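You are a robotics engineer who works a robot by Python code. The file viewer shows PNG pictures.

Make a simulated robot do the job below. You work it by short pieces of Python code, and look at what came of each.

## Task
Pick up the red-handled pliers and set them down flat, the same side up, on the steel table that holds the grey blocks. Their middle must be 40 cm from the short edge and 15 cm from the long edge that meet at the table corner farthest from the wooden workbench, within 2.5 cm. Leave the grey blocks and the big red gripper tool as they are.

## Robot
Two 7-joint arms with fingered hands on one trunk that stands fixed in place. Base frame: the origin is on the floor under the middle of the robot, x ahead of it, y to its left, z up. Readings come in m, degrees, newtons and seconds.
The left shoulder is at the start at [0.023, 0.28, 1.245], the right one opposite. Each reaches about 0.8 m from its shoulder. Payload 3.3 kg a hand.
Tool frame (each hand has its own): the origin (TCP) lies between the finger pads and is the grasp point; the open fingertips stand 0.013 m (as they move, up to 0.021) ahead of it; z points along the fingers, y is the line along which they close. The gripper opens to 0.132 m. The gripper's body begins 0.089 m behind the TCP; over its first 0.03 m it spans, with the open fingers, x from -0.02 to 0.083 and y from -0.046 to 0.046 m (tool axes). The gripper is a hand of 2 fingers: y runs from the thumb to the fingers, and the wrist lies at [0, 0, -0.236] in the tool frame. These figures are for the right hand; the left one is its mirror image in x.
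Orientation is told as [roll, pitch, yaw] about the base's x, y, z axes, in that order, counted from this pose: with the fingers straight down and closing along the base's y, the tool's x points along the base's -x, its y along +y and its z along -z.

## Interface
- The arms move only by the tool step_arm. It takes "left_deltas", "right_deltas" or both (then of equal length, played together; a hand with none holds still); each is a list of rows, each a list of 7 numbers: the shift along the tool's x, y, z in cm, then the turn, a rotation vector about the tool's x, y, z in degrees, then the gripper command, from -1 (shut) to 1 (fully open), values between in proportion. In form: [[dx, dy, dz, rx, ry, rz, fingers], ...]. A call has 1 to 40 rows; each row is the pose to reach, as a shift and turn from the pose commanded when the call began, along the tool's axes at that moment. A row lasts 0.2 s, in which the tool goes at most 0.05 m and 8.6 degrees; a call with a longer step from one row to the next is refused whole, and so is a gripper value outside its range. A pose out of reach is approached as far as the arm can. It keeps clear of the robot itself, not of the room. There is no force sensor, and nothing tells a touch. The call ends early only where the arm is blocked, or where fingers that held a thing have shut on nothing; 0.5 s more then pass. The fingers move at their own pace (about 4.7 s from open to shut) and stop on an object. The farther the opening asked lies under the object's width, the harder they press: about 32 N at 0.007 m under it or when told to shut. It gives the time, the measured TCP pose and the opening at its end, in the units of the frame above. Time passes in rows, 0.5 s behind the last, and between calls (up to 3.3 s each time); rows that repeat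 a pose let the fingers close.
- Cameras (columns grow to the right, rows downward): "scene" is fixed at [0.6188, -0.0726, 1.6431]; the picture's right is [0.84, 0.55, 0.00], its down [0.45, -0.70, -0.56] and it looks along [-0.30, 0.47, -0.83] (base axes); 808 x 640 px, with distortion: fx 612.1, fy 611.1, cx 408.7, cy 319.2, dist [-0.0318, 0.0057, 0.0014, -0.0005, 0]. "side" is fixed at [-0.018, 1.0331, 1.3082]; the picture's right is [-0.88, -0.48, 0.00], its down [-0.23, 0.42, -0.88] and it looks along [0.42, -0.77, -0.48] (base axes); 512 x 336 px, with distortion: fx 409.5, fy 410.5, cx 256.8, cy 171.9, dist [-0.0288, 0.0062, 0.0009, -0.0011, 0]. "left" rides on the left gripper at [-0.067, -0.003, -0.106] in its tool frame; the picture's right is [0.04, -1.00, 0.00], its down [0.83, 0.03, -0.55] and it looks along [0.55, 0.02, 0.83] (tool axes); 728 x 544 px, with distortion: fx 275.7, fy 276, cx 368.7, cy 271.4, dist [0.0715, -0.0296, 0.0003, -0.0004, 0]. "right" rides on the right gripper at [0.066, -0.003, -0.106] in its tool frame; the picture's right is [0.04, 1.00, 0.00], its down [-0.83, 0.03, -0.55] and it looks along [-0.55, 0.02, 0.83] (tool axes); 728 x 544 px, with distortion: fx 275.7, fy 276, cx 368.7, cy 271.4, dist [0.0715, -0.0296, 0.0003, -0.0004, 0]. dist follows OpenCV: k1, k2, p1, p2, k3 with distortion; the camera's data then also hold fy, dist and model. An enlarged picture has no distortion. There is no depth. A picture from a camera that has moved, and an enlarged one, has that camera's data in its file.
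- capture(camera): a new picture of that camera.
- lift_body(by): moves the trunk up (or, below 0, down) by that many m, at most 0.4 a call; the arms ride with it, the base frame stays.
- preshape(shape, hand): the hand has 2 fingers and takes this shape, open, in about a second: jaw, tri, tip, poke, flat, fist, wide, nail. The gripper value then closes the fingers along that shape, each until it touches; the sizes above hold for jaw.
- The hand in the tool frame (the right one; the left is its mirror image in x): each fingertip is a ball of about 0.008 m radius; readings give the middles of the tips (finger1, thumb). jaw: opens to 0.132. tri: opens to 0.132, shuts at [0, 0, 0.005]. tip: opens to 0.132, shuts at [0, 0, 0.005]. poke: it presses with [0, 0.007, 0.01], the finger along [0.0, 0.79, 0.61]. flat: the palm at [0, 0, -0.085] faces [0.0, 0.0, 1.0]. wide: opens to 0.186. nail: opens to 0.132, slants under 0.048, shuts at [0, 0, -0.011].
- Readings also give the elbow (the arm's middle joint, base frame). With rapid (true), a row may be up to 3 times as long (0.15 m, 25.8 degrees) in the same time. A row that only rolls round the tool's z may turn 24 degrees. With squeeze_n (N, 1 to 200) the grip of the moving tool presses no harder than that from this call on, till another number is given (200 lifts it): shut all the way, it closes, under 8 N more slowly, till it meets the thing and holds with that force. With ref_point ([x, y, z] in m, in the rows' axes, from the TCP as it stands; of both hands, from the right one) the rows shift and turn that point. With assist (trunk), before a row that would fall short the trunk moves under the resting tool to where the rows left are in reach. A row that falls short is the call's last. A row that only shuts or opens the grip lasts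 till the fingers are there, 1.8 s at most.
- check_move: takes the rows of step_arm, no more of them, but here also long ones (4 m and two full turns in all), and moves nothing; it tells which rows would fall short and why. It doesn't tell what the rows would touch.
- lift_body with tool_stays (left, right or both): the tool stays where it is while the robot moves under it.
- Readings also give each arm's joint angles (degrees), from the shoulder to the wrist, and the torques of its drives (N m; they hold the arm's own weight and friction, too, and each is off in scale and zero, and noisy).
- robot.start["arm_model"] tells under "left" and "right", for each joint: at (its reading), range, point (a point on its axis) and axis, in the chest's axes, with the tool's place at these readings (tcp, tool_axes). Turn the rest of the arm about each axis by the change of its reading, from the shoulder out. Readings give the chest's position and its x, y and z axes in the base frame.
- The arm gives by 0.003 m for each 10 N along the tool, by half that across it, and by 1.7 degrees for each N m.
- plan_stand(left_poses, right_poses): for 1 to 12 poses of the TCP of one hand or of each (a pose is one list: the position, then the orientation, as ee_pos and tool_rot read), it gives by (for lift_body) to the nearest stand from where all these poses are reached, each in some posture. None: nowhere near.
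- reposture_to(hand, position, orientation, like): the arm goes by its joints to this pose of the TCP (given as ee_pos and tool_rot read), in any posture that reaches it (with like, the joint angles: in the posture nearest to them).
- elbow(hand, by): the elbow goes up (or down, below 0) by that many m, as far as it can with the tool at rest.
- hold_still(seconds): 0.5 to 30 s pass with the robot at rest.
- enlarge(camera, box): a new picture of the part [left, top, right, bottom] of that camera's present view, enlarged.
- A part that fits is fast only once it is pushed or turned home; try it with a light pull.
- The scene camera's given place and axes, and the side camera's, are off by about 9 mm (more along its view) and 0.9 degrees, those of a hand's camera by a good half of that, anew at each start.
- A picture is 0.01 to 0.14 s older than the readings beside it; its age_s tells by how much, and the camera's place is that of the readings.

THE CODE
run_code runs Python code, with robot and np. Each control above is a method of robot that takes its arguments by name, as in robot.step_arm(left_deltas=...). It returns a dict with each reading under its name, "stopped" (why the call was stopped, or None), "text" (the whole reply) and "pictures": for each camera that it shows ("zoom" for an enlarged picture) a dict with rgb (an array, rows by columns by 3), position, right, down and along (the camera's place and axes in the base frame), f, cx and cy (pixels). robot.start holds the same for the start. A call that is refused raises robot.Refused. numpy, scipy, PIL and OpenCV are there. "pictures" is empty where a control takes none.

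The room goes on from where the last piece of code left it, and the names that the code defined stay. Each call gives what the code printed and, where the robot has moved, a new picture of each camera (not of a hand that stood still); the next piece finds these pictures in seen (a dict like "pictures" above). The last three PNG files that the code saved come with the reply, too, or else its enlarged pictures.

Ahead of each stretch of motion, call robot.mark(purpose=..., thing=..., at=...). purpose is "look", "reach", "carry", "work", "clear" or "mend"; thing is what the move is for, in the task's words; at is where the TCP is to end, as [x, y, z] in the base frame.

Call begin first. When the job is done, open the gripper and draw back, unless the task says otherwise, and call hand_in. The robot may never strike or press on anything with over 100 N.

Request:
begin()

```text
The code runs in /workdir/runs/start0.
t: 0.0
left_ee_pos: [0.302, 0.4082, 1.1299]
left_tool_rot: [0.0, 0.1, 0.0]
left_width: 0.132
left_shape: jaw
left_fingertips: [[-0.0005, 0.0742, 0.0047], [-0.0004, -0.0756, 0.005]]
left_joint angles: [-8.7, 139.1, 18.3, 117.9, -65.1, 42.7, -129.7]
left_joint torques: [8.16, 6.59, 3.02, -3.47, 0.01, 0.08, 0.03]
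left_elbow: [0.0878, 0.4624, 1.4636]
right_ee_pos: [0.3466, 0.0068, 1.0906]
right_tool_rot: [-0.1, 0.0, 0.0]
right_width: 0.1315
right_shape: jaw
right_fingertips: [[-0.0004, 0.0736, 0.0042], [-0.0003, -0.0741, 0.0045]]
right_joint angles: [122.9, -12.5, -97.6, 75.6, -83.7, 33.8, 87.9]
right_joint torques: [11.07, 5.19, 2.73, -2.7, -0.08, -0.05, -0.05]
right_elbow: [0.261, -0.1864, 1.3861]
trunk travel left (down, up): [-0.526, 0.235]
chest position: [0.0065, 0.003, 1.2442]
chest axes: [[0.9998, 0.0, -0.0175], [0.0, 1.0, -0.002], [0.0175, 0.002, 0.9998]]
at 0 s; pictures: scene, right, left, side
```

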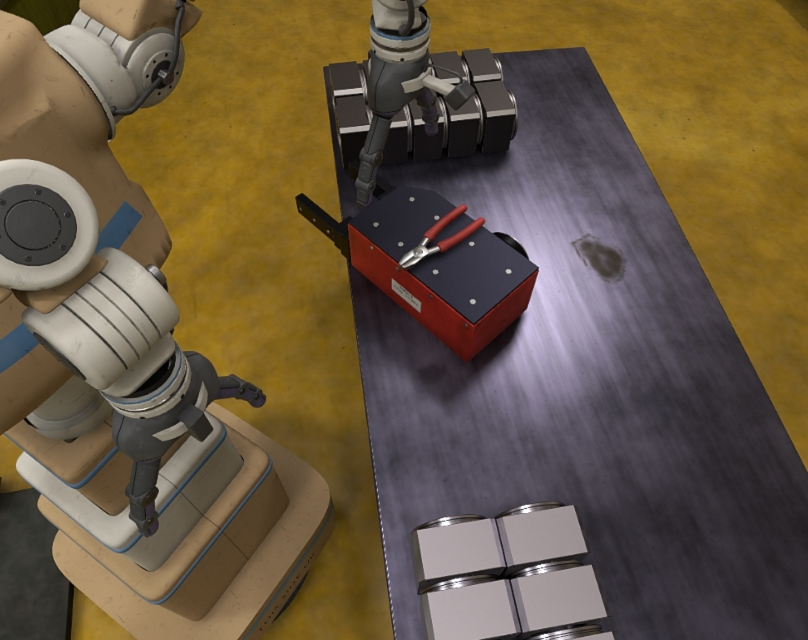

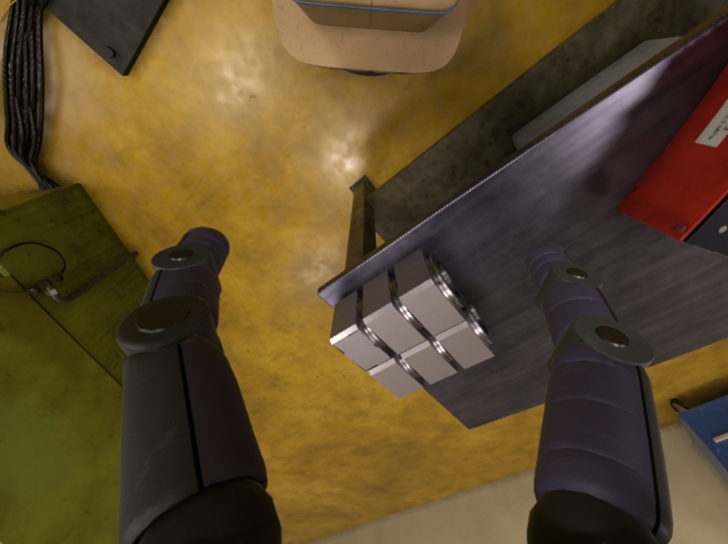

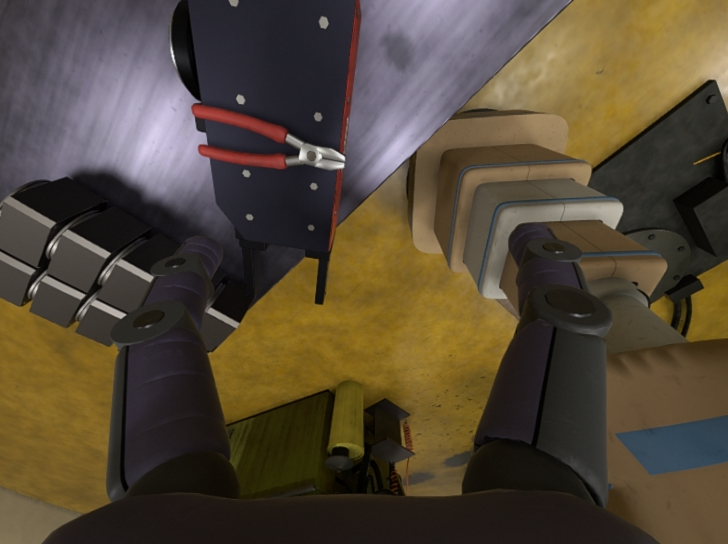

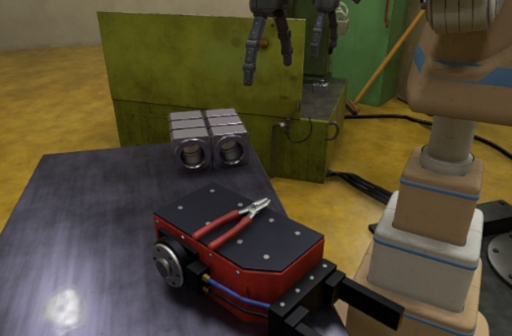

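```python
from PIL import Image
import cv2
s=robot.start
print(s.keys())
for k,p in s['pictures'].items():
    print(k,{a:(b if a!='rgb' else b.shape) for a,b in p.items()})
print(s['arm_model'])
for k in ['right','left','side']:
    im=Image.fromarray(s['pictures'][k]['rgb']); im.resize((im.width*2,im.height*2),Image.LANCZOS).save(f'{k}0.png')
```

```text
dict_keys(['stopped', 'text', 't', 'left_ee_pos', 'left_tool_rot', 'left_width', 'left_shape', 'left_fingertips', 'left_joint angles', 'left_joint torques', 'left_elbow', 'right_ee_pos', 'right_tool_rot', 'right_width', 'right_shape', 'right_fingertips', 'right_joint angles', 'right_joint torques', 'right_elbow', 'trunk travel left (down, up)', 'chest position', 'chest axes', 'pictures', 'arm_model'])
scene {'position': array([ 0.6188, -0.0726,  1.6431]), 'right': array([0.8379, 0.5458, 0.    ]), 'down': array([ 0.4528, -0.6951, -0.5584]), 'along': array([-0.3048,  0.4679, -0.8296]), 'f': 612.1, 'cx': 408.7, 'cy': 319.2, 'fy': 611.1, 'dist': array([-0.0318,  0.0057,  0.0014, -0.0005,  0.    ]), 'model': 'radial', 'age_s': 0.029, 'rgb': (640, 808, 3)}
right {'position': array([0.2791, 0.0044, 1.1953]), 'right': array([-0.0411,  0.9992, -0.0023]), 'down': array([0.8335, 0.0355, 0.5513]), 'along': array([ 0.5509,  0.0208, -0.8343]), 'f': 275.7, 'cx': 368.7, 'cy': 271.4, 'fy': 276.0, 'dist': array([ 0.0715, -0.0296,  0.0003, -0.0004,  0.    ]), 'model': 'radial', 'age_s': 0.019, 'rgb': (544, 728, 3)}
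left {'position': array([0.3702, 0.405 , 1.2345]), 'right': array([-3.880e-02, -9.993e-01,  7.000e-04]), 'down': array([-0.8325,  0.0327,  0.5529]), 'along': array([-0.5526,  0.0208, -0.8332]), 'f': 275.7, 'cx': 368.7, 'cy': 271.4, 'fy': 276.0, 'dist': array([ 0.0715, -0.0296,  0.0003, -0.0004,  0.    ]), 'model': 'radial', 'age_s': 0.027, 'rgb': (544, 728, 3)}
side {'position': array([-0.018 ,  1.0331,  1.3082]), 'right': array([-0.878 , -0.4787,  0.    ]), 'down': array([-0.2278,  0.4179, -0.8795]), 'along': array([ 0.421 , -0.7722, -0.4759]), 'f': 409.5, 'cx': 256.8, 'cy': 171.9, 'fy': 410.5, 'dist': array([-0.0288,  0.0062,  0.0009, -0.0011,  0.    ]), 'model': 'radial', 'age_s': 0.043, 'rgb': (336, 512, 3)}
{'left': {'at': [-8.71, 139.06, 18.28, 117.87, -65.12, 42.68, -129.69], 'range': [[-66.0, 170.0], [-23.0, 147.0], [-147.0, 147.0], [2.0, 144.0], [-84.0, 84.0], [-115.0, 115.0], [-172.0, 172.0]], 'point': [[0.0162, 0.2116, 0.0013], [0.0162, 0.2777, 0.0015], [0.026, 0.3348, 0.0668], [0.0763, 0.4614, 0.2211], [0.2513, 0.3726, 0.1822], [0.2892, 0.4034, 0.131], [0.2903, 0.4036, 0.076]], 'axis': [[0.0, -1.0, -0.002], [0.9889, 0.0003, -0.1485], [-0.1122, -0.6538, -0.7483], [0.2178, 0.7186, -0.6605], [-0.5524, -0.4671, -0.6904], [-0.6384, 0.7697, -0.01], [-0.0196, -0.0033, 0.9998]], 'slides': [False, False, False, False, False, False, False], 'tcp': [0.2939, 0.4042, -0.1053], 'tool_axes': [[-0.9998, 0.0002, -0.0196], [0.0002, 1.0, 0.0033], [0.0196, 0.0033, -0.9998]]}, 'right': {'at': [122.92, -12.49, -97.58, 75.58, -83.72, 33.82, 87.87], 'range': [[-66.0, 170.0], [-23.0, 147.0], [-147.0, 147.0], [2.0, 144.0], [-84.0, 84.0], [-115.0, 115.0], [-172.0, 172.0]], 'point': [[0.0162, -0.2167, 0.0005], [0.0162, -0.2827, 0.0003], [0.0877, -0.2639, 0.0469], [0.2514, -0.1926, 0.1493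], [0.2942, 0.0027, 0.1486], [0.3348, 0.0015, 0.0906], [0.3358, 0.0016, 0.0356]], 'axis': [[0.0, -1.0, -0.002], [0.546, 0.0017, -0.8378], [0.818, 0.2153, 0.5335], [-0.5651, 0.1271, 0.8152], [0.819, -0.0326, 0.5729], [0.037, 0.9993, 0.004], [0.0198, 0.0033, -0.9998]], 'slides': [False, False, False, False, False, False, False], 'tcp': [0.3394, 0.0022, -0.1457], 'tool_axes': [[-0.9998, -0.0002, -0.0198], [-0.0002, 1.0, 0.0033], [0.0198, 0.0033, -0.9998]]}}
at 0 s; pictures: right0.png, left0.png, side0.png
```

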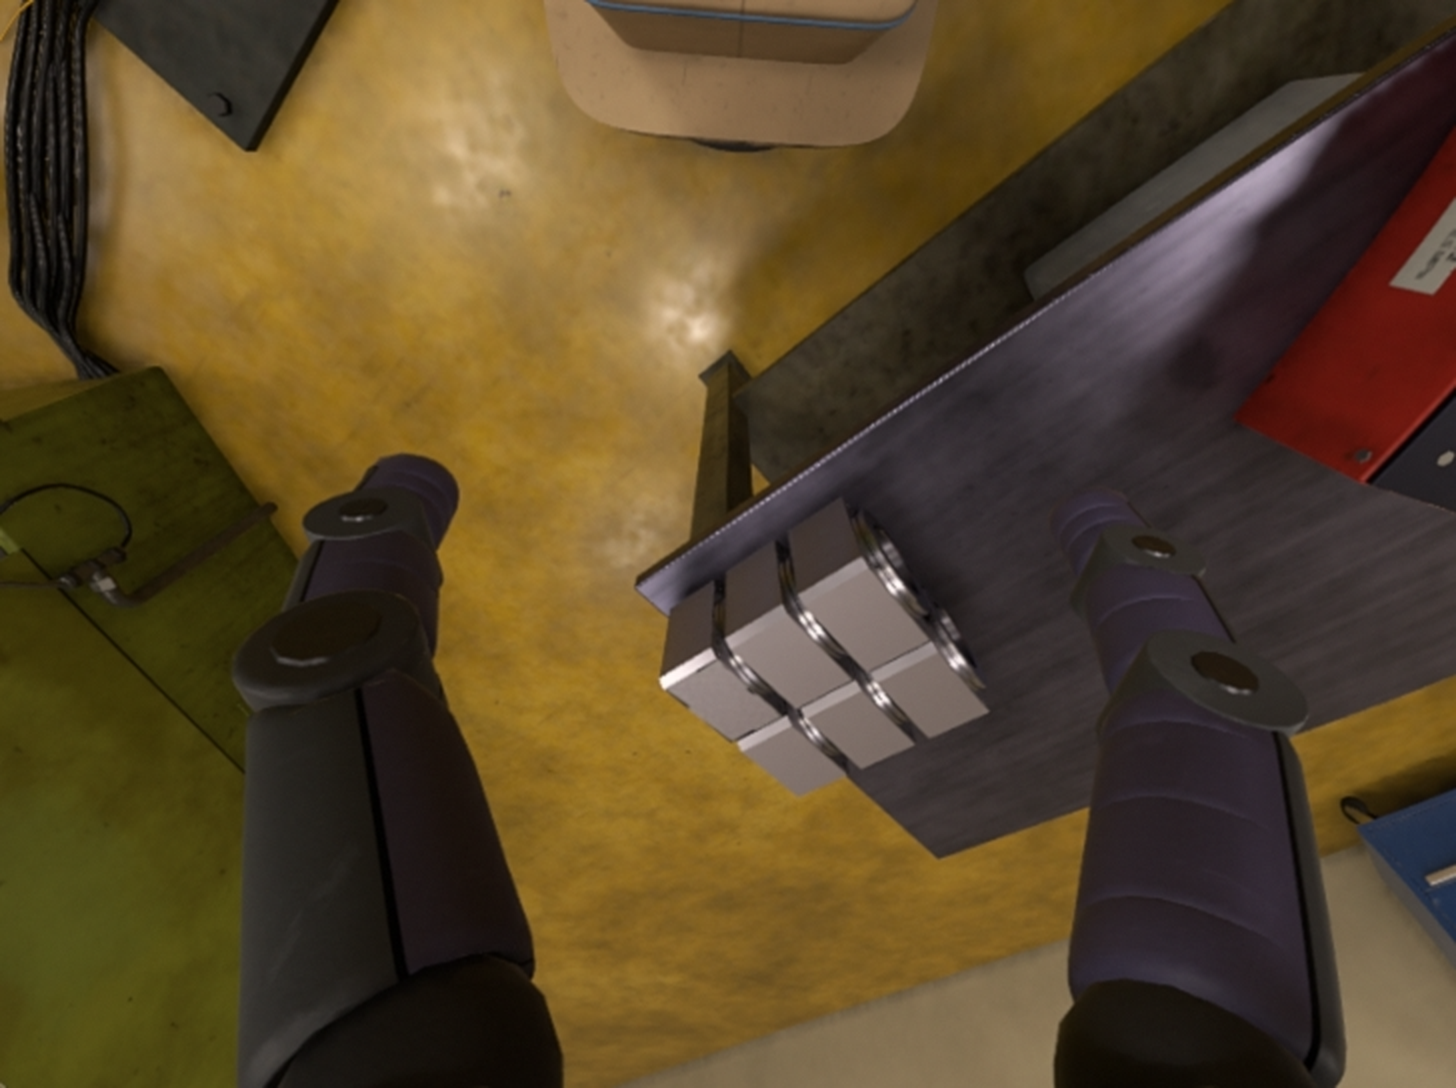

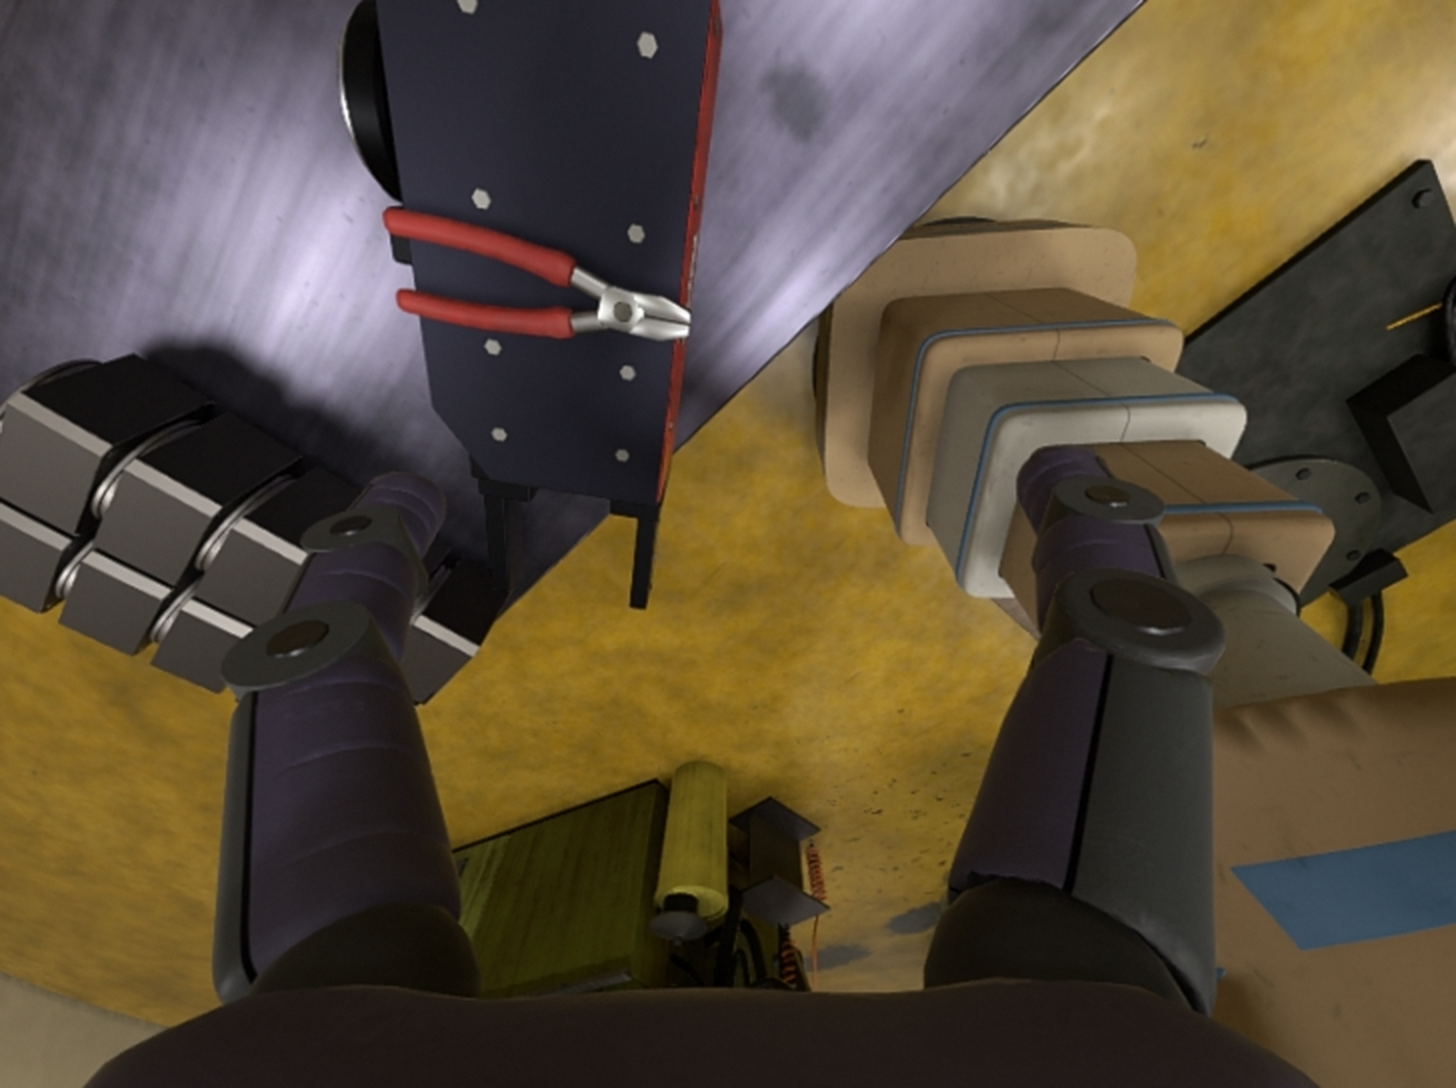

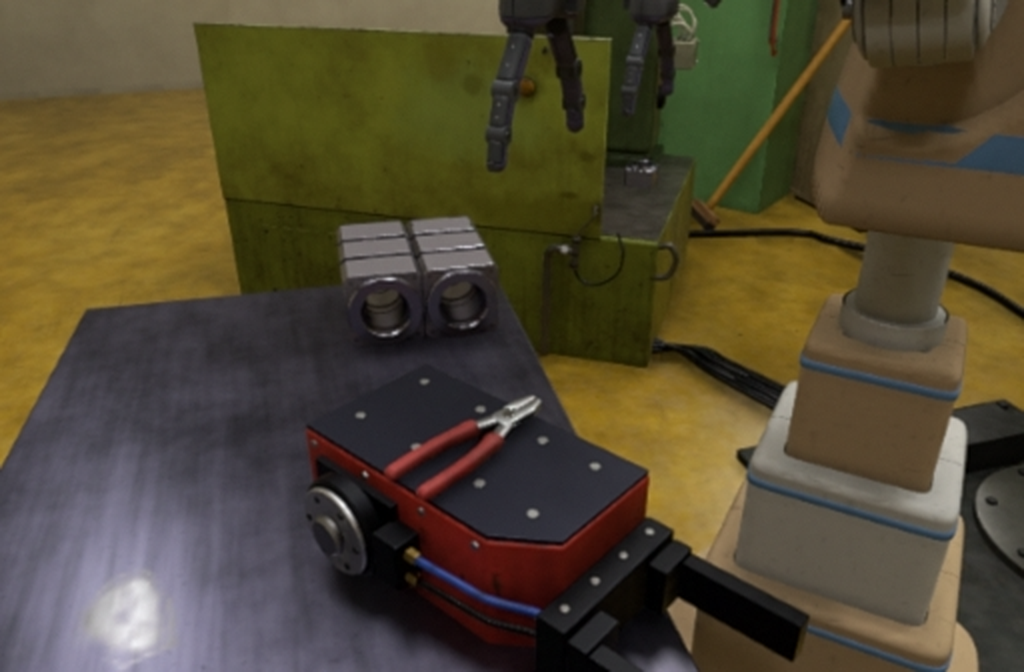

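```python
r=robot.enlarge(camera='side',box=[330,0,512,130])
Image.fromarray(r['pictures']['zoom']['rgb']).save('a.png')
r=robot.enlarge(camera='right',box=[560,320,728,544])
Image.fromarray(r['pictures']['zoom']['rgb']).save('b.png')
r=robot.enlarge(camera='left',box=[200,340,500,544])
Image.fromarray(r['pictures']['zoom']['rgb']).save('c.png')
print({a:(b if a!='rgb' else b.shape) for a,b in r['pictures']['zoom'].items()})
```

```text
{'position': array([0.3702, 0.405 , 1.2345]), 'right': array([-3.880e-02, -9.993e-01,  7.000e-04]), 'down': array([-0.8325,  0.0327,  0.5529]), 'along': array([-0.5526,  0.0208, -0.8332]), 'f': 683.8, 'cx': 407.8, 'cy': -135.8, 'age_s': 0.027, 'rgb': (543, 728, 3)}
at 0 s; pictures: a.png, b.png, c.png
```

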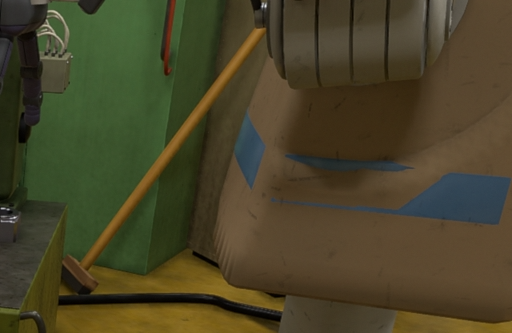

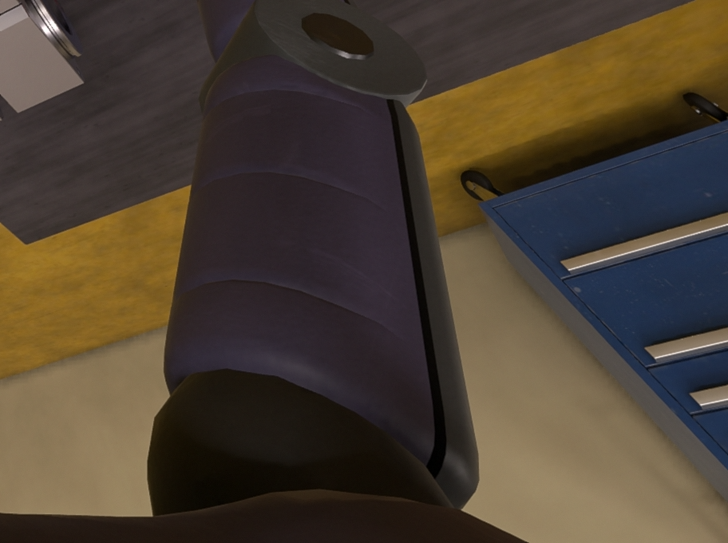

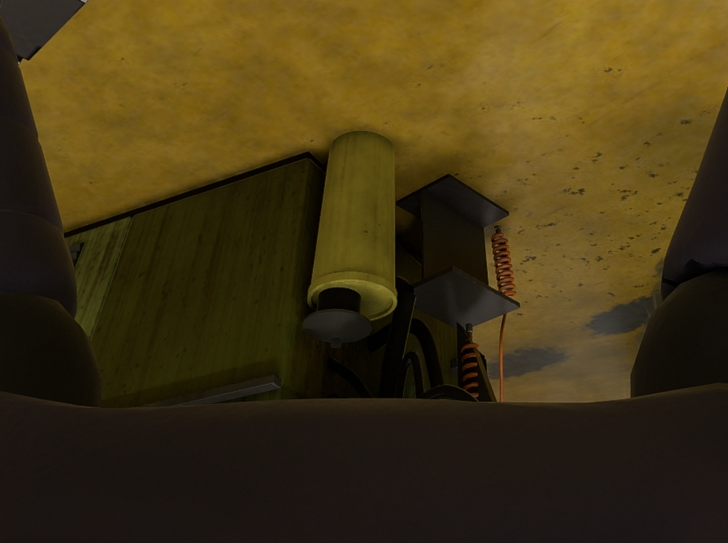

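```python
P0={k:dict(v) for k,v in robot.start['pictures'].items()}
def ray(p,u,v):
    K=np.array([[p['f'],0,p['cx']],[0,p.get('fy',p['f']),p['cy']],[0,0,1]])
    d=p.get('dist',None)
    if d is None: x=(u-p['cx'])/p['f']; y=(v-p['cy'])/p.get('fy',p['f'])
    else:
        x,y=cv2.undistortPointsIter(np.array([[[u,v]]],float),K,np.array(d,float),None,None,(3,100,1e-9))[0,0]
    r=x*np.array(p['right'])+y*np.array(p['down'])+np.array(p['along'])
    return np.array(p['position']),r/np.linalg.norm(r)
def onz(p,u,v,z):
    o,d=ray(p,u,v); return o+d*(z-o[2])/d[2]
def tri(*obs):
    A=np.zeros((3,3));b=np.zeros(3);R=[ray(*o) for o in obs]
    for o,d in R:
        M=np.eye(3)-np.outer(d,d);A+=M;b+=M@o
    x=np.linalg.solve(A,b)
    return x,[round(float(np.linalg.norm(np.cross(x-o,d))),4) for o,d in R]
def proj(p,X):
    X=np.atleast_2d(X)-np.array(p['position'])
    z=X@np.array(p['along']);x=X@np.array(p['right'])/z;y=X@np.array(p['down'])/z
    d=p.get('dist',None)
    if d is not None:
        r2=x*x+y*y;k=1+d[0]*r2+d[1]*r2**2+d[4]*r2**3
        x,y=x*k+2*d[2]*x*y+d[3]*(r2+2*x*x),y*k+d[2]*(r2+2*y*y)+2*d[3]*x*y
    return np.c_[p['cx']+p['f']*x,p['cy']+p.get('fy',p['f'])*y]
np.set_printoptions(precision=4,suppress=True)
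S,D,L,R=P0['scene'],P0['side'],P0['left'],P0['right']
print('corner',tri((R,470,428),(D,43,155)))
print('pivot',tri((S,418,253),(L,311,156),(D,254,210)))
print('tip',tri((S,401,266),(L,345,161),(D,269.5,200.5)))
print('h1',tri((S,465,207),(L,199,150),(D,209,247)))
print('h2',tri((S,483,220),(L,193,110),(D,194,237)))
print('box bottom',tri((S,467,362),(R,619,209)))
for z in [0.7,0.75,0.8]:
    print(z,onz(S,324,66,z),onz(S,584,47,z),onz(R,318,292,z),onz(R,470,428,z),onz(D,43,155,z))
```

```text
corner (array([1.1256, 0.3428, 0.745 ]), [0.0002, 0.0002])
pivot (array([0.2928, 0.4739, 0.8826]), [0.0109, 0.0108, 0.0012])
tip (array([0.2843, 0.4338, 0.8837]), [0.0097, 0.0126, 0.0033])
h1 (array([0.304 , 0.6033, 0.8829]), [0.0099, 0.009, 0.0019])
h2 (array([0.3432, 0.5936, 0.883 ]), [0.0086, 0.0091, 0.002])
box bottom (array([0.4259, 0.3983, 0.7725]), [0.0014, 0.0014])
0.7 [-0.3466  1.0059  0.7   ] [0.1845 1.4593 0.7   ] [ 0.6667 -0.0954  0.7   ] [1.2107 0.3768 0.7   ] [1.2166 0.2878 0.7   ]
0.75 [-0.2954  0.9488  0.75  ] [0.2076 1.3781 0.75  ] [ 0.6276 -0.0853  0.75  ] [1.1167 0.3392 0.75  ] [1.1151 0.3491 0.75  ]
0.8 [-0.2442  0.8916  0.8   ] [0.2306 1.2969 0.8   ] [ 0.5884 -0.0752  0.8   ] [1.0226 0.3016 0.8   ] [1.0136 0.4104 0.8   ]
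at 0 s; pictures: none, as the robot has not moved
```

```python
def zoom(cam,box,name=None,gain=None):
    r=robot.enlarge(camera=cam,box=box); p=r['pictures']['zoom']
    a=p['rgb']
    if gain: a=(255*(a/255.)**gain).astype(np.uint8)
    if name: Image.fromarray(a).save(name)
    return p
zoom('scene',[608,0,808,160],'a.png',0.6)
zoom('scene',[0,0,300,200],'b.png',0.6)
zoom('left',[0,380,200,544],'c.png',0.6);
```

```text
at 0 s; pictures: a.png, b.png, c.png
```

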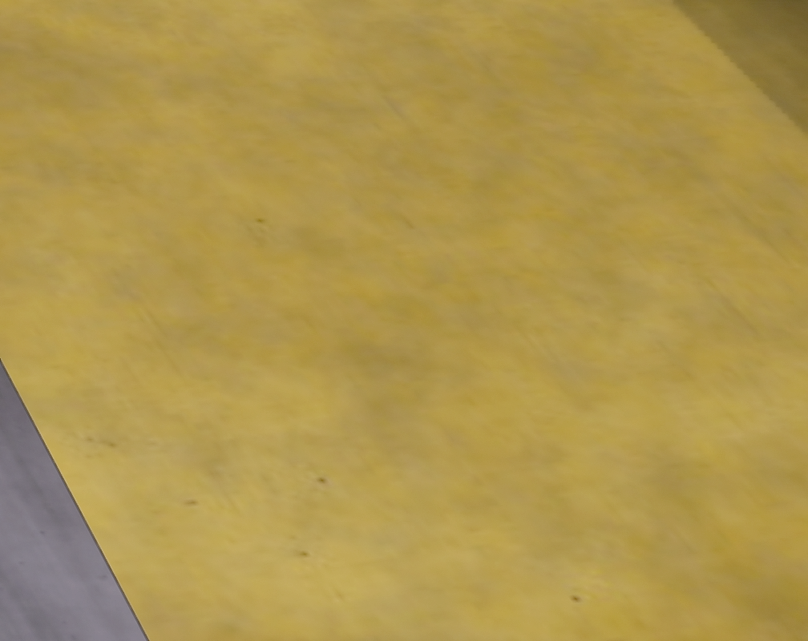

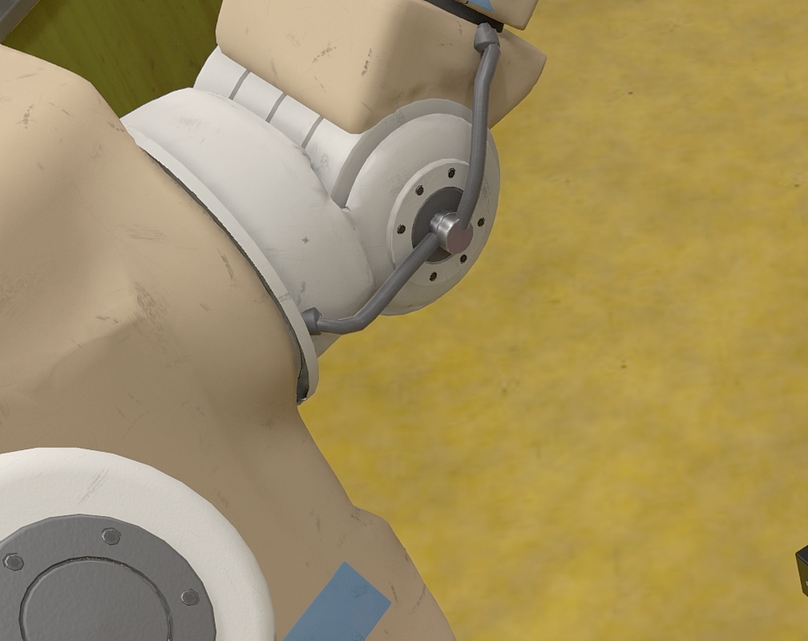

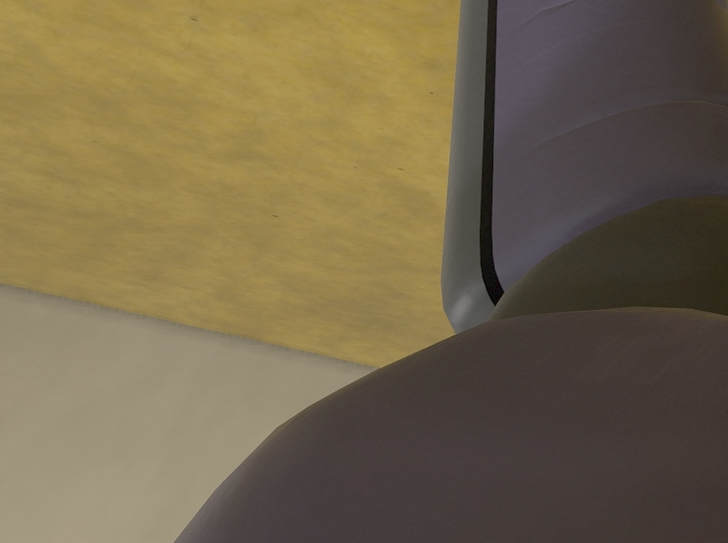

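```python
def ortho(p,x0,x1,y0,y1,res,z):
    xs=np.arange(x1,x0,-res);ys=np.arange(y1,y0,-res)
    X,Y=np.meshgrid(xs,ys,indexing='ij')
    W=np.c_[X.ravel(),Y.ravel(),np.full(X.size,z)]
    rel=W-p['position'];zz=rel@p['along']
    r=np.hypot(rel@p['right'],rel@p['down'])/np.maximum(zz,1e-6)
    uv=proj(p,W);uv[(zz<=0)|(r>1.6)]=-10
    return cv2.remap(p['rgb'],uv[:,0].reshape(X.shape).astype(np.float32),uv[:,1].reshape(X.shape).astype(np.float32),cv2.INTER_LINEAR)
out=None
for p in [D,R,L,S]:
    o=ortho(p,-5,5,-5,5,0.01,0)
    out=o if out is None else np.where(o.sum(2,keepdims=True)>0,o,out)
out=np.ascontiguousarray(out)
for i in range(0,1000,100):
    cv2.line(out,(i,0),(i,999),(255,255,255),1);cv2.line(out,(0,i),(999,i),(255,255,255),1)
Image.fromarray(out).save('a.png')
print(onz(S,775,0,0),onz(S,807,32,0),onz(R,675,402,0))
```

```text
[0.5122 3.5551 0.    ] [0.72   3.3396 0.    ] [2.0828 2.2513 0.    ]
at 0 s; pictures: a.png
```

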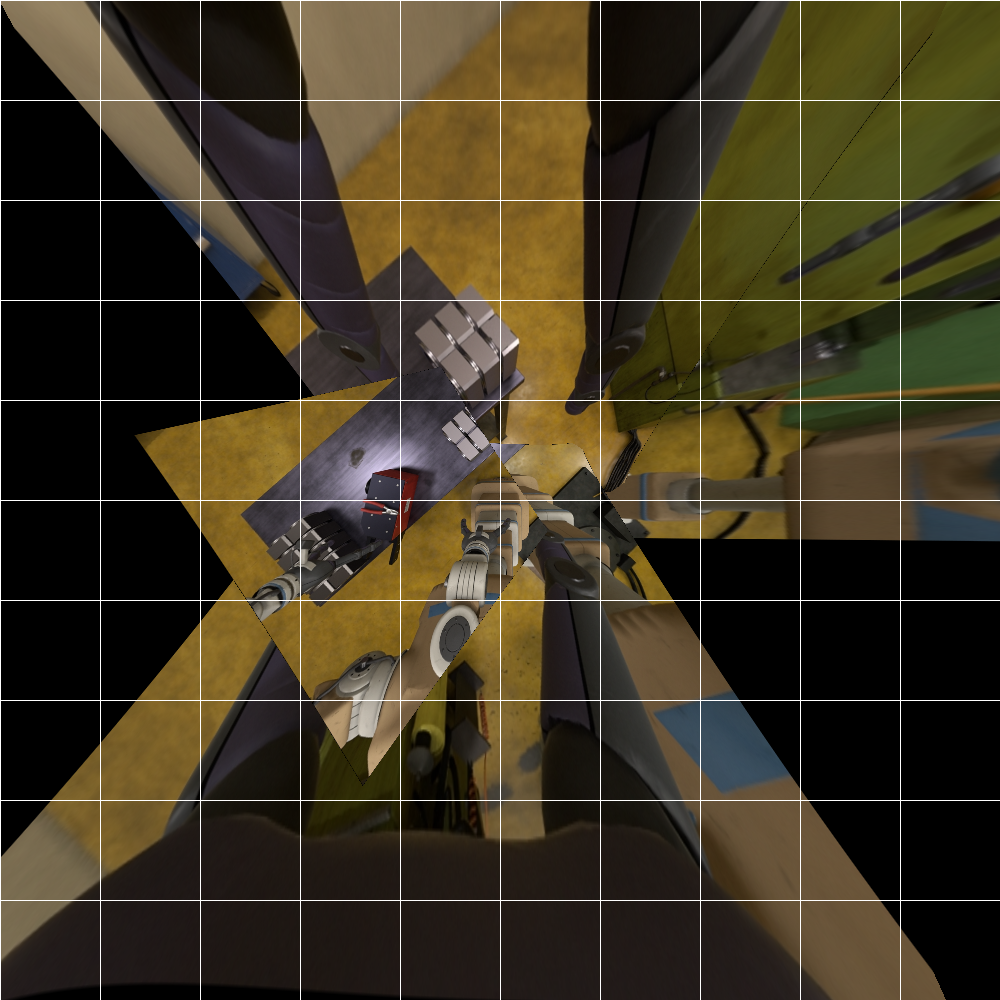

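```python
ZS=zoom('scene',[380,180,515,287],'a.png')
ZL=zoom('left',[180,70,360,205],'b.png')
ZD=zoom('side',[180,185,285,254],'c.png')
```

```text
at 0 s; pictures: a.png, b.png, c.png
```

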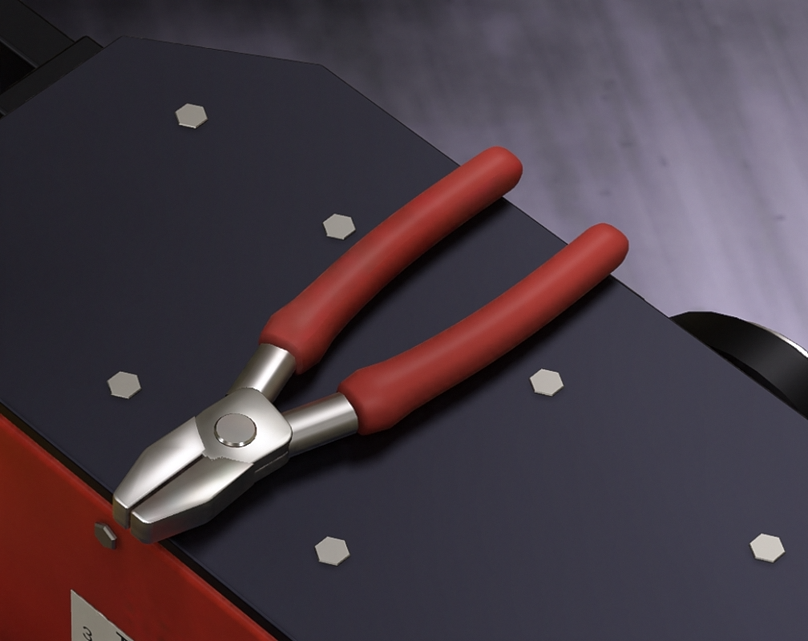

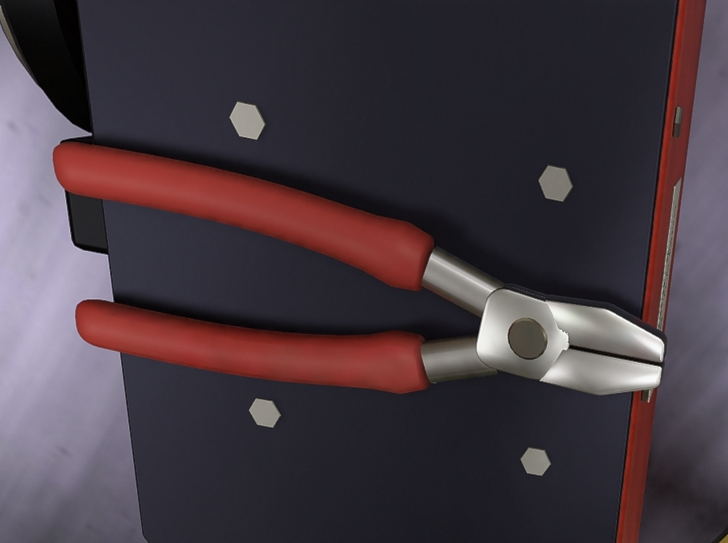

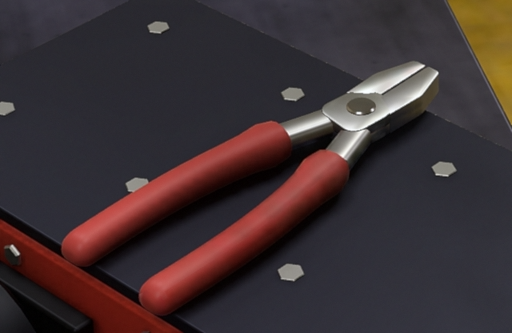

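```python
Z1=zoom('scene',[300,20,600,258],'a.png',0.7)
Z2=zoom('scene',[100,360,330,542],'b.png',0.7)
Z3=zoom('scene',[370,470,630,640],'c.png',0.7)
```

```text
at 0 s; pictures: a.png, b.png, c.png
```

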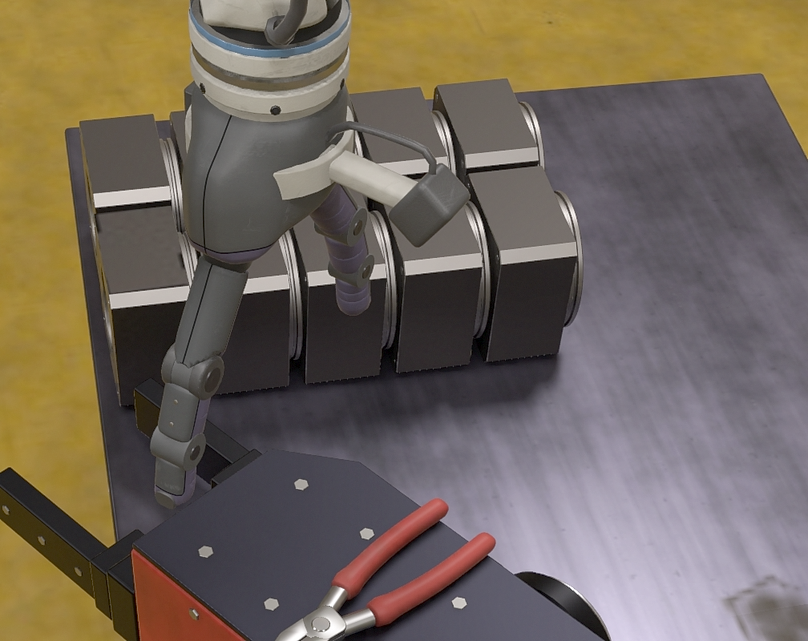

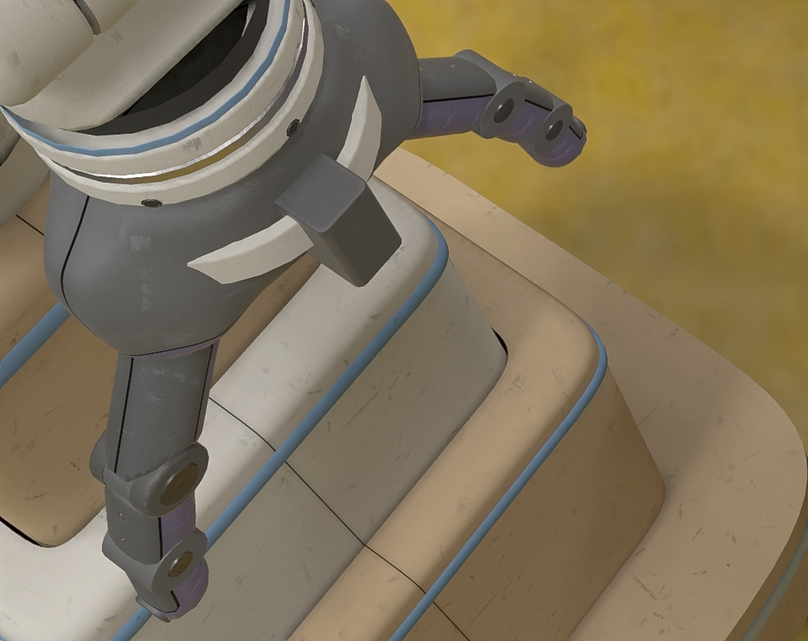

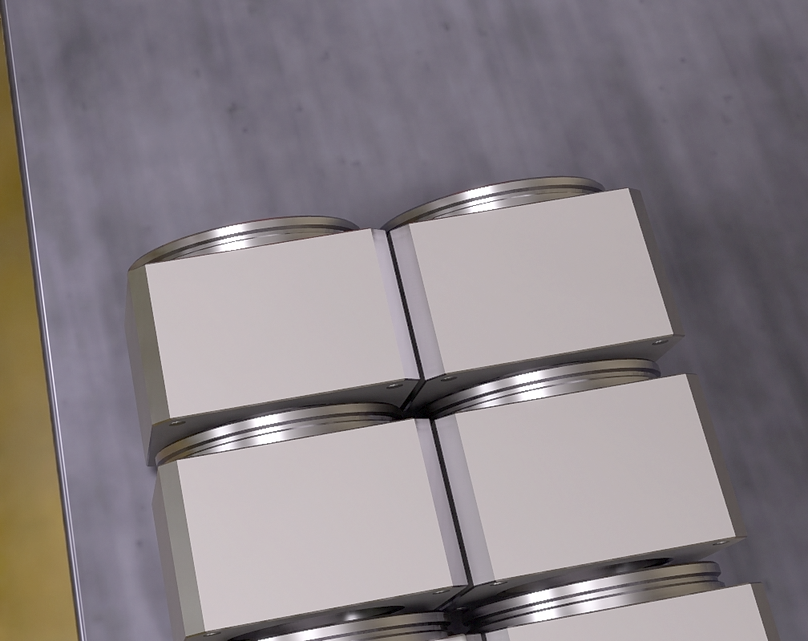

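```python
Z4=zoom('right',[290,230,560,440],'a.png',0.7)
Z5=zoom('side',[220,0,360,92],'b.png',0.7)
Z6=zoom('side',[150,95,278,179],'c.png',0.7)
```

```text
at 0 s; pictures: a.png, b.png, c.png
```

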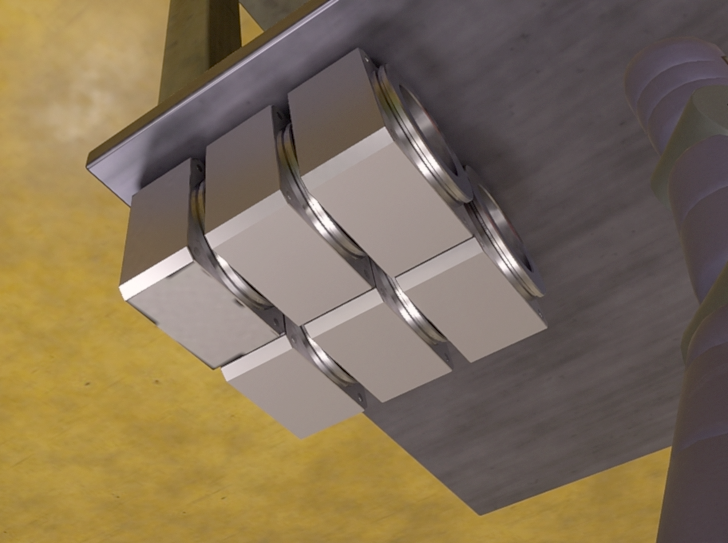

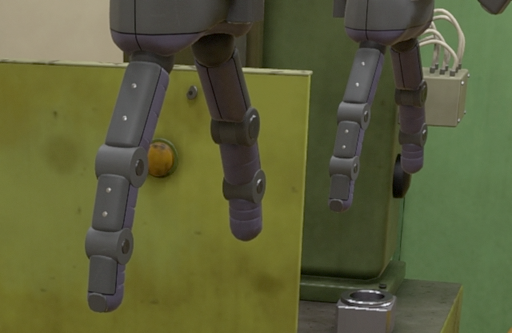

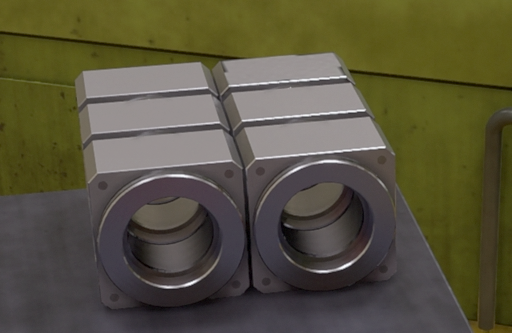

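```python
from scipy.spatial.transform import Rotation as Rot
from scipy.optimize import least_squares
from scipy.ndimage import map_coordinates
R0=np.diag([-1.,1,-1])
def toolR(rpy): return Rot.from_euler('xyz',rpy,degrees=True).as_matrix()@R0
def tips(r,h): return [np.array(r[h+'_ee_pos'])+toolR(r[h+'_tool_rot'])@np.array(t) for t in r[h+'_fingertips']]
for p in [S,ZS,Z1,Z2,Z3]: p['cam']='scene'
for p in [D,ZD,Z5,Z6]: p['cam']='side'
for p in [L,ZL]: p['cam']='left'
for p in [R,Z4]: p['cam']='right'
def edgepts(p,a,b,n=8,w=6):
    # boundary between yellow floor and the table, by blue-minus-red
    im=p['rgb'].astype(float);g=(im[...,2]+5)/(im[...,0]+5)
    a=np.array(a,float);b=np.array(b,float);t=(b-a)/np.linalg.norm(b-a);nn=np.array([-t[1],t[0]]);out=[]
    for s_ in np.linspace(0,1,n):
        c=a+(b-a)*s_;ks=np.arange(-w,w+.01,.25)
        pr=np.mean([map_coordinates(g,[(c+j*t)[1]+ks*nn[1],(c+j*t)[0]+ks*nn[0]],order=1,mode='nearest') for j in range(-3,4)],0)
        k=ks[np.argmax(np.abs(np.gradient(pr)))];out.append((p,*(c+k*nn)))
    return out
feat={
'b1':[(ZS,191,116),(L,249.3,216.8),(D,266,256.5)],
'b2':[(ZS,339,226),(ZL,264.5,413),(ZD,290.5,271.5)],
'b3':[(ZS,546.5,381.5),(ZL,247,120.5),(ZD,138,185)],
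'b4':[(ZS,767,547),(ZD,4,108)],
'b5':[(Z1,205.5,551.5),(L,310.8,227.3),(D,297.3,233)],
'b6':[(ZS,124,384.5),(ZL,535.5,462),(ZD,443.5,169)],
'b7':[(ZS,332,550.5),(ZL,555.5,183.5),(ZD,292,93.5)],
'b8':[(S,472.5,301.5),(L,323.3,22),(ZD,158,27)],
'piv':[(ZS,235.5,429),(ZL,527.5,339),(ZD,361,104)],
'k1':[(Z3,146,265),(Z4,395,141),(Z6,385,147)],
'k2':[(Z3,371,229),(Z4,469,232),(Z6,254,158)],
'k3':[(Z3,409,224),(Z4,483,252),(Z6,233,161)],
'k4':[(Z3,628,188),(Z4,546,327),(Z6,96,173)],
'k5':[(Z3,673,334),(Z4,471,363)],
'k6':[(Z3,735,536),(Z4,382,402)],
}
tl=tips(robot.start,'left');tr=tips(robot.start,'right')
known=[(tl[0],(Z1,353,298)),(tl[0],(Z5,104,294)),(tl[1],(Z1,174,490)),(tl[1],(Z5,246,225)),
(tr[0],(Z2,557,138)),(tr[0],(Z5,341,201)),(tr[1],(Z2,176,588)),(tr[1],(Z5,412,163))]
corners={'A':[(Z1,66,129)],'B':[(Z1,762,73)],'C':[(Z4,479,515),(D,43,155)],'D':[(Z4,87,167)]}
edges={'DA':edgepts(S,(351,285),(391,630))+edgepts(L,(565,4),(345,222))+[(Z4,340,0),(Z4,200,92)],
'CB':edgepts(S,(590,58),(803,462))+edgepts(D,(40,160),(3,229),4)+[(Z4,668,447)],
'DC':[(Z4,128,205),(Z4,370,417),(Z6,0,196),(Z6,85,189)]}
cams=['scene','side','left','right']
def corr(p,c):
    q=dict(p);M=np.c_[p['right'],p['down'],p['along']]
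    q['position']=p['position']+M@c[:3];M=M@Rot.from_rotvec(c[3:]).as_matrix()
    q['right'],q['down'],q['along']=M.T;return q
def tabc(t):
    u=np.array([np.cos(t[3]),np.sin(t[3]),0]);v=np.array([u[1],-u[0],0]);d=np.array(t[:3])
    return {'D':d,'A':d+u*t[4],'C':d+v*t[5],'B':d+u*t[4]+v*t[5]},u,v
sig={'scene':0.5/612,'side':0.5/410,'left':0.5/276,'right':0.5/276}
def solve(verbose=True):
    names=list(feat)
    pre={}
    def cr(o):
        k=(id(o[0]),o[1],o[2])
        if k not in pre:
            M=np.c_[o[0]['right'],o[0]['down'],o[0]['along']];pre[k]=(M,np.linalg.solve(M,ray(*o)[1]))
        return pre[k]
    def res(x,show=False):
        C={c:(x[6*i:6*i+3],Rot.from_rotvec(x[6*i+3:6*i+6]).as_matrix()) for i,c in enumerate(cams)};t=x[24:30];X=dict(zip(names,x[30:].reshape(-1,3)))
        out=[]
        def rr(o):
            M,d=cr(o);c=C[o[0]['cam']];return o[0]['position']+M@c[0],M@c[1]@d
        def pt(Xw,o,k=1,n=''):
            oo,d=rr(o);e=Xw-oo;e=e/np.linalg.norm(e);r=np.cross(e,d)/sig[o[0]['cam']]/k;out.extend(r)
            if show and np.linalg.norm(r)>2: print(n,o[0]['cam'],o[1:],round(np.linalg.norm(r),1))
        for i,c in enumerate(cams):
            k=1 if i<2 else .55
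            out.extend(x[6*i:6*i+3]/(np.array([.005,.005,.008])*k));out.extend(x[6*i+3:6*i+6]/np.radians(.55*k))
        for n in names:
            for o in feat[n]: pt(X[n],o,1,n)
        for Xw,o in known: pt(Xw,o,2.5,'tip')
        T,u,v=tabc(t)
        for n in corners:
            for o in corners[n]: pt(T[n],o,1.5,n)
        for n in edges:
            for o in edges[n]:
                oo,d=rr(o);nn=np.cross(T[n[0]]-oo,T[n[1]]-oo);r=nn@d/np.linalg.norm(nn)/sig[o[0]['cam']]/3;out.append(r)
                if show and abs(r)>1.5: print(n,o[0]['cam'],o[1:],round(r,1))
        for g in 'bk':
            zs=np.array([X[n][2] for n in names if n[0]==g]);out.extend((zs-zs.mean())/.0005)
        return np.array(out)
    x0=np.r_[np.zeros(24),.628,-.085,.75,np.radians(131.7),1.39,.65,np.concatenate([tri(*feat[n])[0] for n in names])]
    s_=least_squares(res,x0,loss='soft_l1',f_scale=2,x_scale=.01)
    x=s_.x;sd=np.sqrt(np.diag(np.linalg.inv(s_.jac.T@s_.jac)))
    CC={c:x[6*i:6*i+6] for i,c in enumerate(cams)};X=dict(zip(names,x[30:].reshape(-1,3)))
    if verbose:
        res(x,True);print('cost',s_.cost)
        for c in cams: print(c,CC[c][:3],np.degrees(CC[c][3:]))
        print('table',x[24:30],np.degrees(x[27]),'sd',sd[24:30])
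        for n in names: print(n,X[n])
        print('sd',sd[30:33])
    return CC,x[24:30],X
CC,tab,XF=solve()
T,tu,tv=tabc(tab);print(T);print('target if D',T['D']+.4*tu+.15*tv)
```

```text
k2 right (469, 232) 2.6
cost 18.102236423960186
scene [-0.0032 -0.0058  0.007 ] [-0.6256  0.8868  0.0199]
side [-0.0038  0.0019 -0.0032] [ 0.0711 -0.013   0.0761]
left [0.001  0.005  0.0002] [-0.4333 -0.1293  0.2673]
right [-0.0016  0.002   0.0003] [ 0.0419  0.1347 -0.367 ]
table [ 0.6372 -0.0871  0.7469  2.2903  1.3638  0.6549] 131.2218755175289 sd [0.0028 0.0025 0.0038 0.0029 0.0089 0.0035]
b1 [0.2189 0.5759 0.8729]
b2 [0.2765 0.5626 0.8729]
b3 [0.3539 0.5449 0.8728]
b4 [0.4314 0.5269 0.8728]
b5 [0.1997 0.494  0.8728]
b6 [0.2574 0.4805 0.8728]
b7 [0.335  0.4627 0.8728]
b8 [0.4125 0.4451 0.8727]
piv [0.2969 0.4743 0.8862]
k1 [0.5216 0.1121 0.8578]
k2 [0.5916 0.1733 0.8577]
k3 [0.6041 0.1839 0.858 ]
k4 [0.674  0.2462 0.8579]
k5 [0.7133 0.2025 0.858 ]
k6 [0.7623 0.1471 0.858 ]
sd [0.0017 0.0021 0.0019]
{'D': array([ 0.6372, -0.0871,  0.7469]), 'A': array([-0.2615,  0.9387,  0.7469]), 'C': array([1.1298, 0.3445, 0.7469]), 'B': array([0.2311, 1.3703, 0.7469])}
target if D [0.4864 0.3126 0.7469]
at 0 s; pictures: none, as the robot has not moved
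```

```python
def cp(p): return corr(p,CC[p['cam']])
def grid(p,x0,x1,y0,y1,res,z,step=0.02):
    o=np.ascontiguousarray(ortho(cp(p),x0,x1,y0,y1,res,z))
    for x in np.arange(np.ceil(x0/step)*step,x1,step):
        i=int(round((x1-x)/res));cv2.line(o,(0,i),(o.shape[1],i),(0,160,0),1);cv2.putText(o,'%.2f'%x,(0,i-2),0,.4,(255,255,0),1)
    for y in np.arange(np.ceil(y0/step)*step,y1,step):
        i=int(round((y1-y)/res));cv2.line(o,(i,0),(i,o.shape[0]),(0,160,0),1);cv2.putText(o,'%.2f'%y,(i+2,12),0,.4,(255,255,0),1)
    return o
Image.fromarray(np.vstack([grid(p,.26,.37,.41,.63,.00025,.8785) for p in (ZL,ZS,ZD)])).save('a.png')
def rows_from(p0,R_0,poses):
    out=[]
    for p,Rm,g in poses:
        out.append([*(100*R_0.T@(np.array(p)-p0)),*Rot.from_matrix(R_0.T@Rm).as_rotvec(degrees=True),g])
    return [[float(v) for v in r] for r in out]
p0=np.array(robot.start['left_ee_pos']);Rl=toolR(robot.start['left_tool_rot'])
for yaw in (-103,77):
    ps=[(p0+(np.array([.306,.51,.98])-p0)*s_,toolR([0,0,yaw*s_]),0.3) for s_ in np.linspace(0,1,15)[1:]]+[([.306,.51,z],toolR([0,0,yaw]),.3) for z in (.94,.91,.885)]
    print(yaw,robot.check_move(left_deltas=rows_from(p0,Rl,ps))['text'])
    print(robot.plan_stand(left_poses=[[.306,.51,.885,0,0,yaw],[.486,.3126,.76,0,0,yaw]]))
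```

```text
-103 left hand would fall short: row 6, 7, 8, 9, 10, 11, 12, 13, 14, 15, 16, 17 (row 6: joint 2, 7 at its end (1 is at the shoulder); short by 0.003 m and 2.0 degrees; another posture of the arm reaches the last pose; with assist the robot looks for a place from which the rows are in reach)
left fingertips at the last pose, as now bent (base frame): [[0.377, 0.493, 0.882], [0.232, 0.526, 0.882]]
{'stopped': None, 'text': 'by: -0.2', 'by': -0.2, 'pictures': {}}
77 every row is in reach
left fingertips at the last pose, as now bent (base frame): [[0.233, 0.526, 0.882], [0.378, 0.493, 0.882]]
{'stopped': None, 'text': 'by: -0.2', 'by': -0.2, 'pictures': {}}
at 0 s; pictures: scene, side, a.png
```

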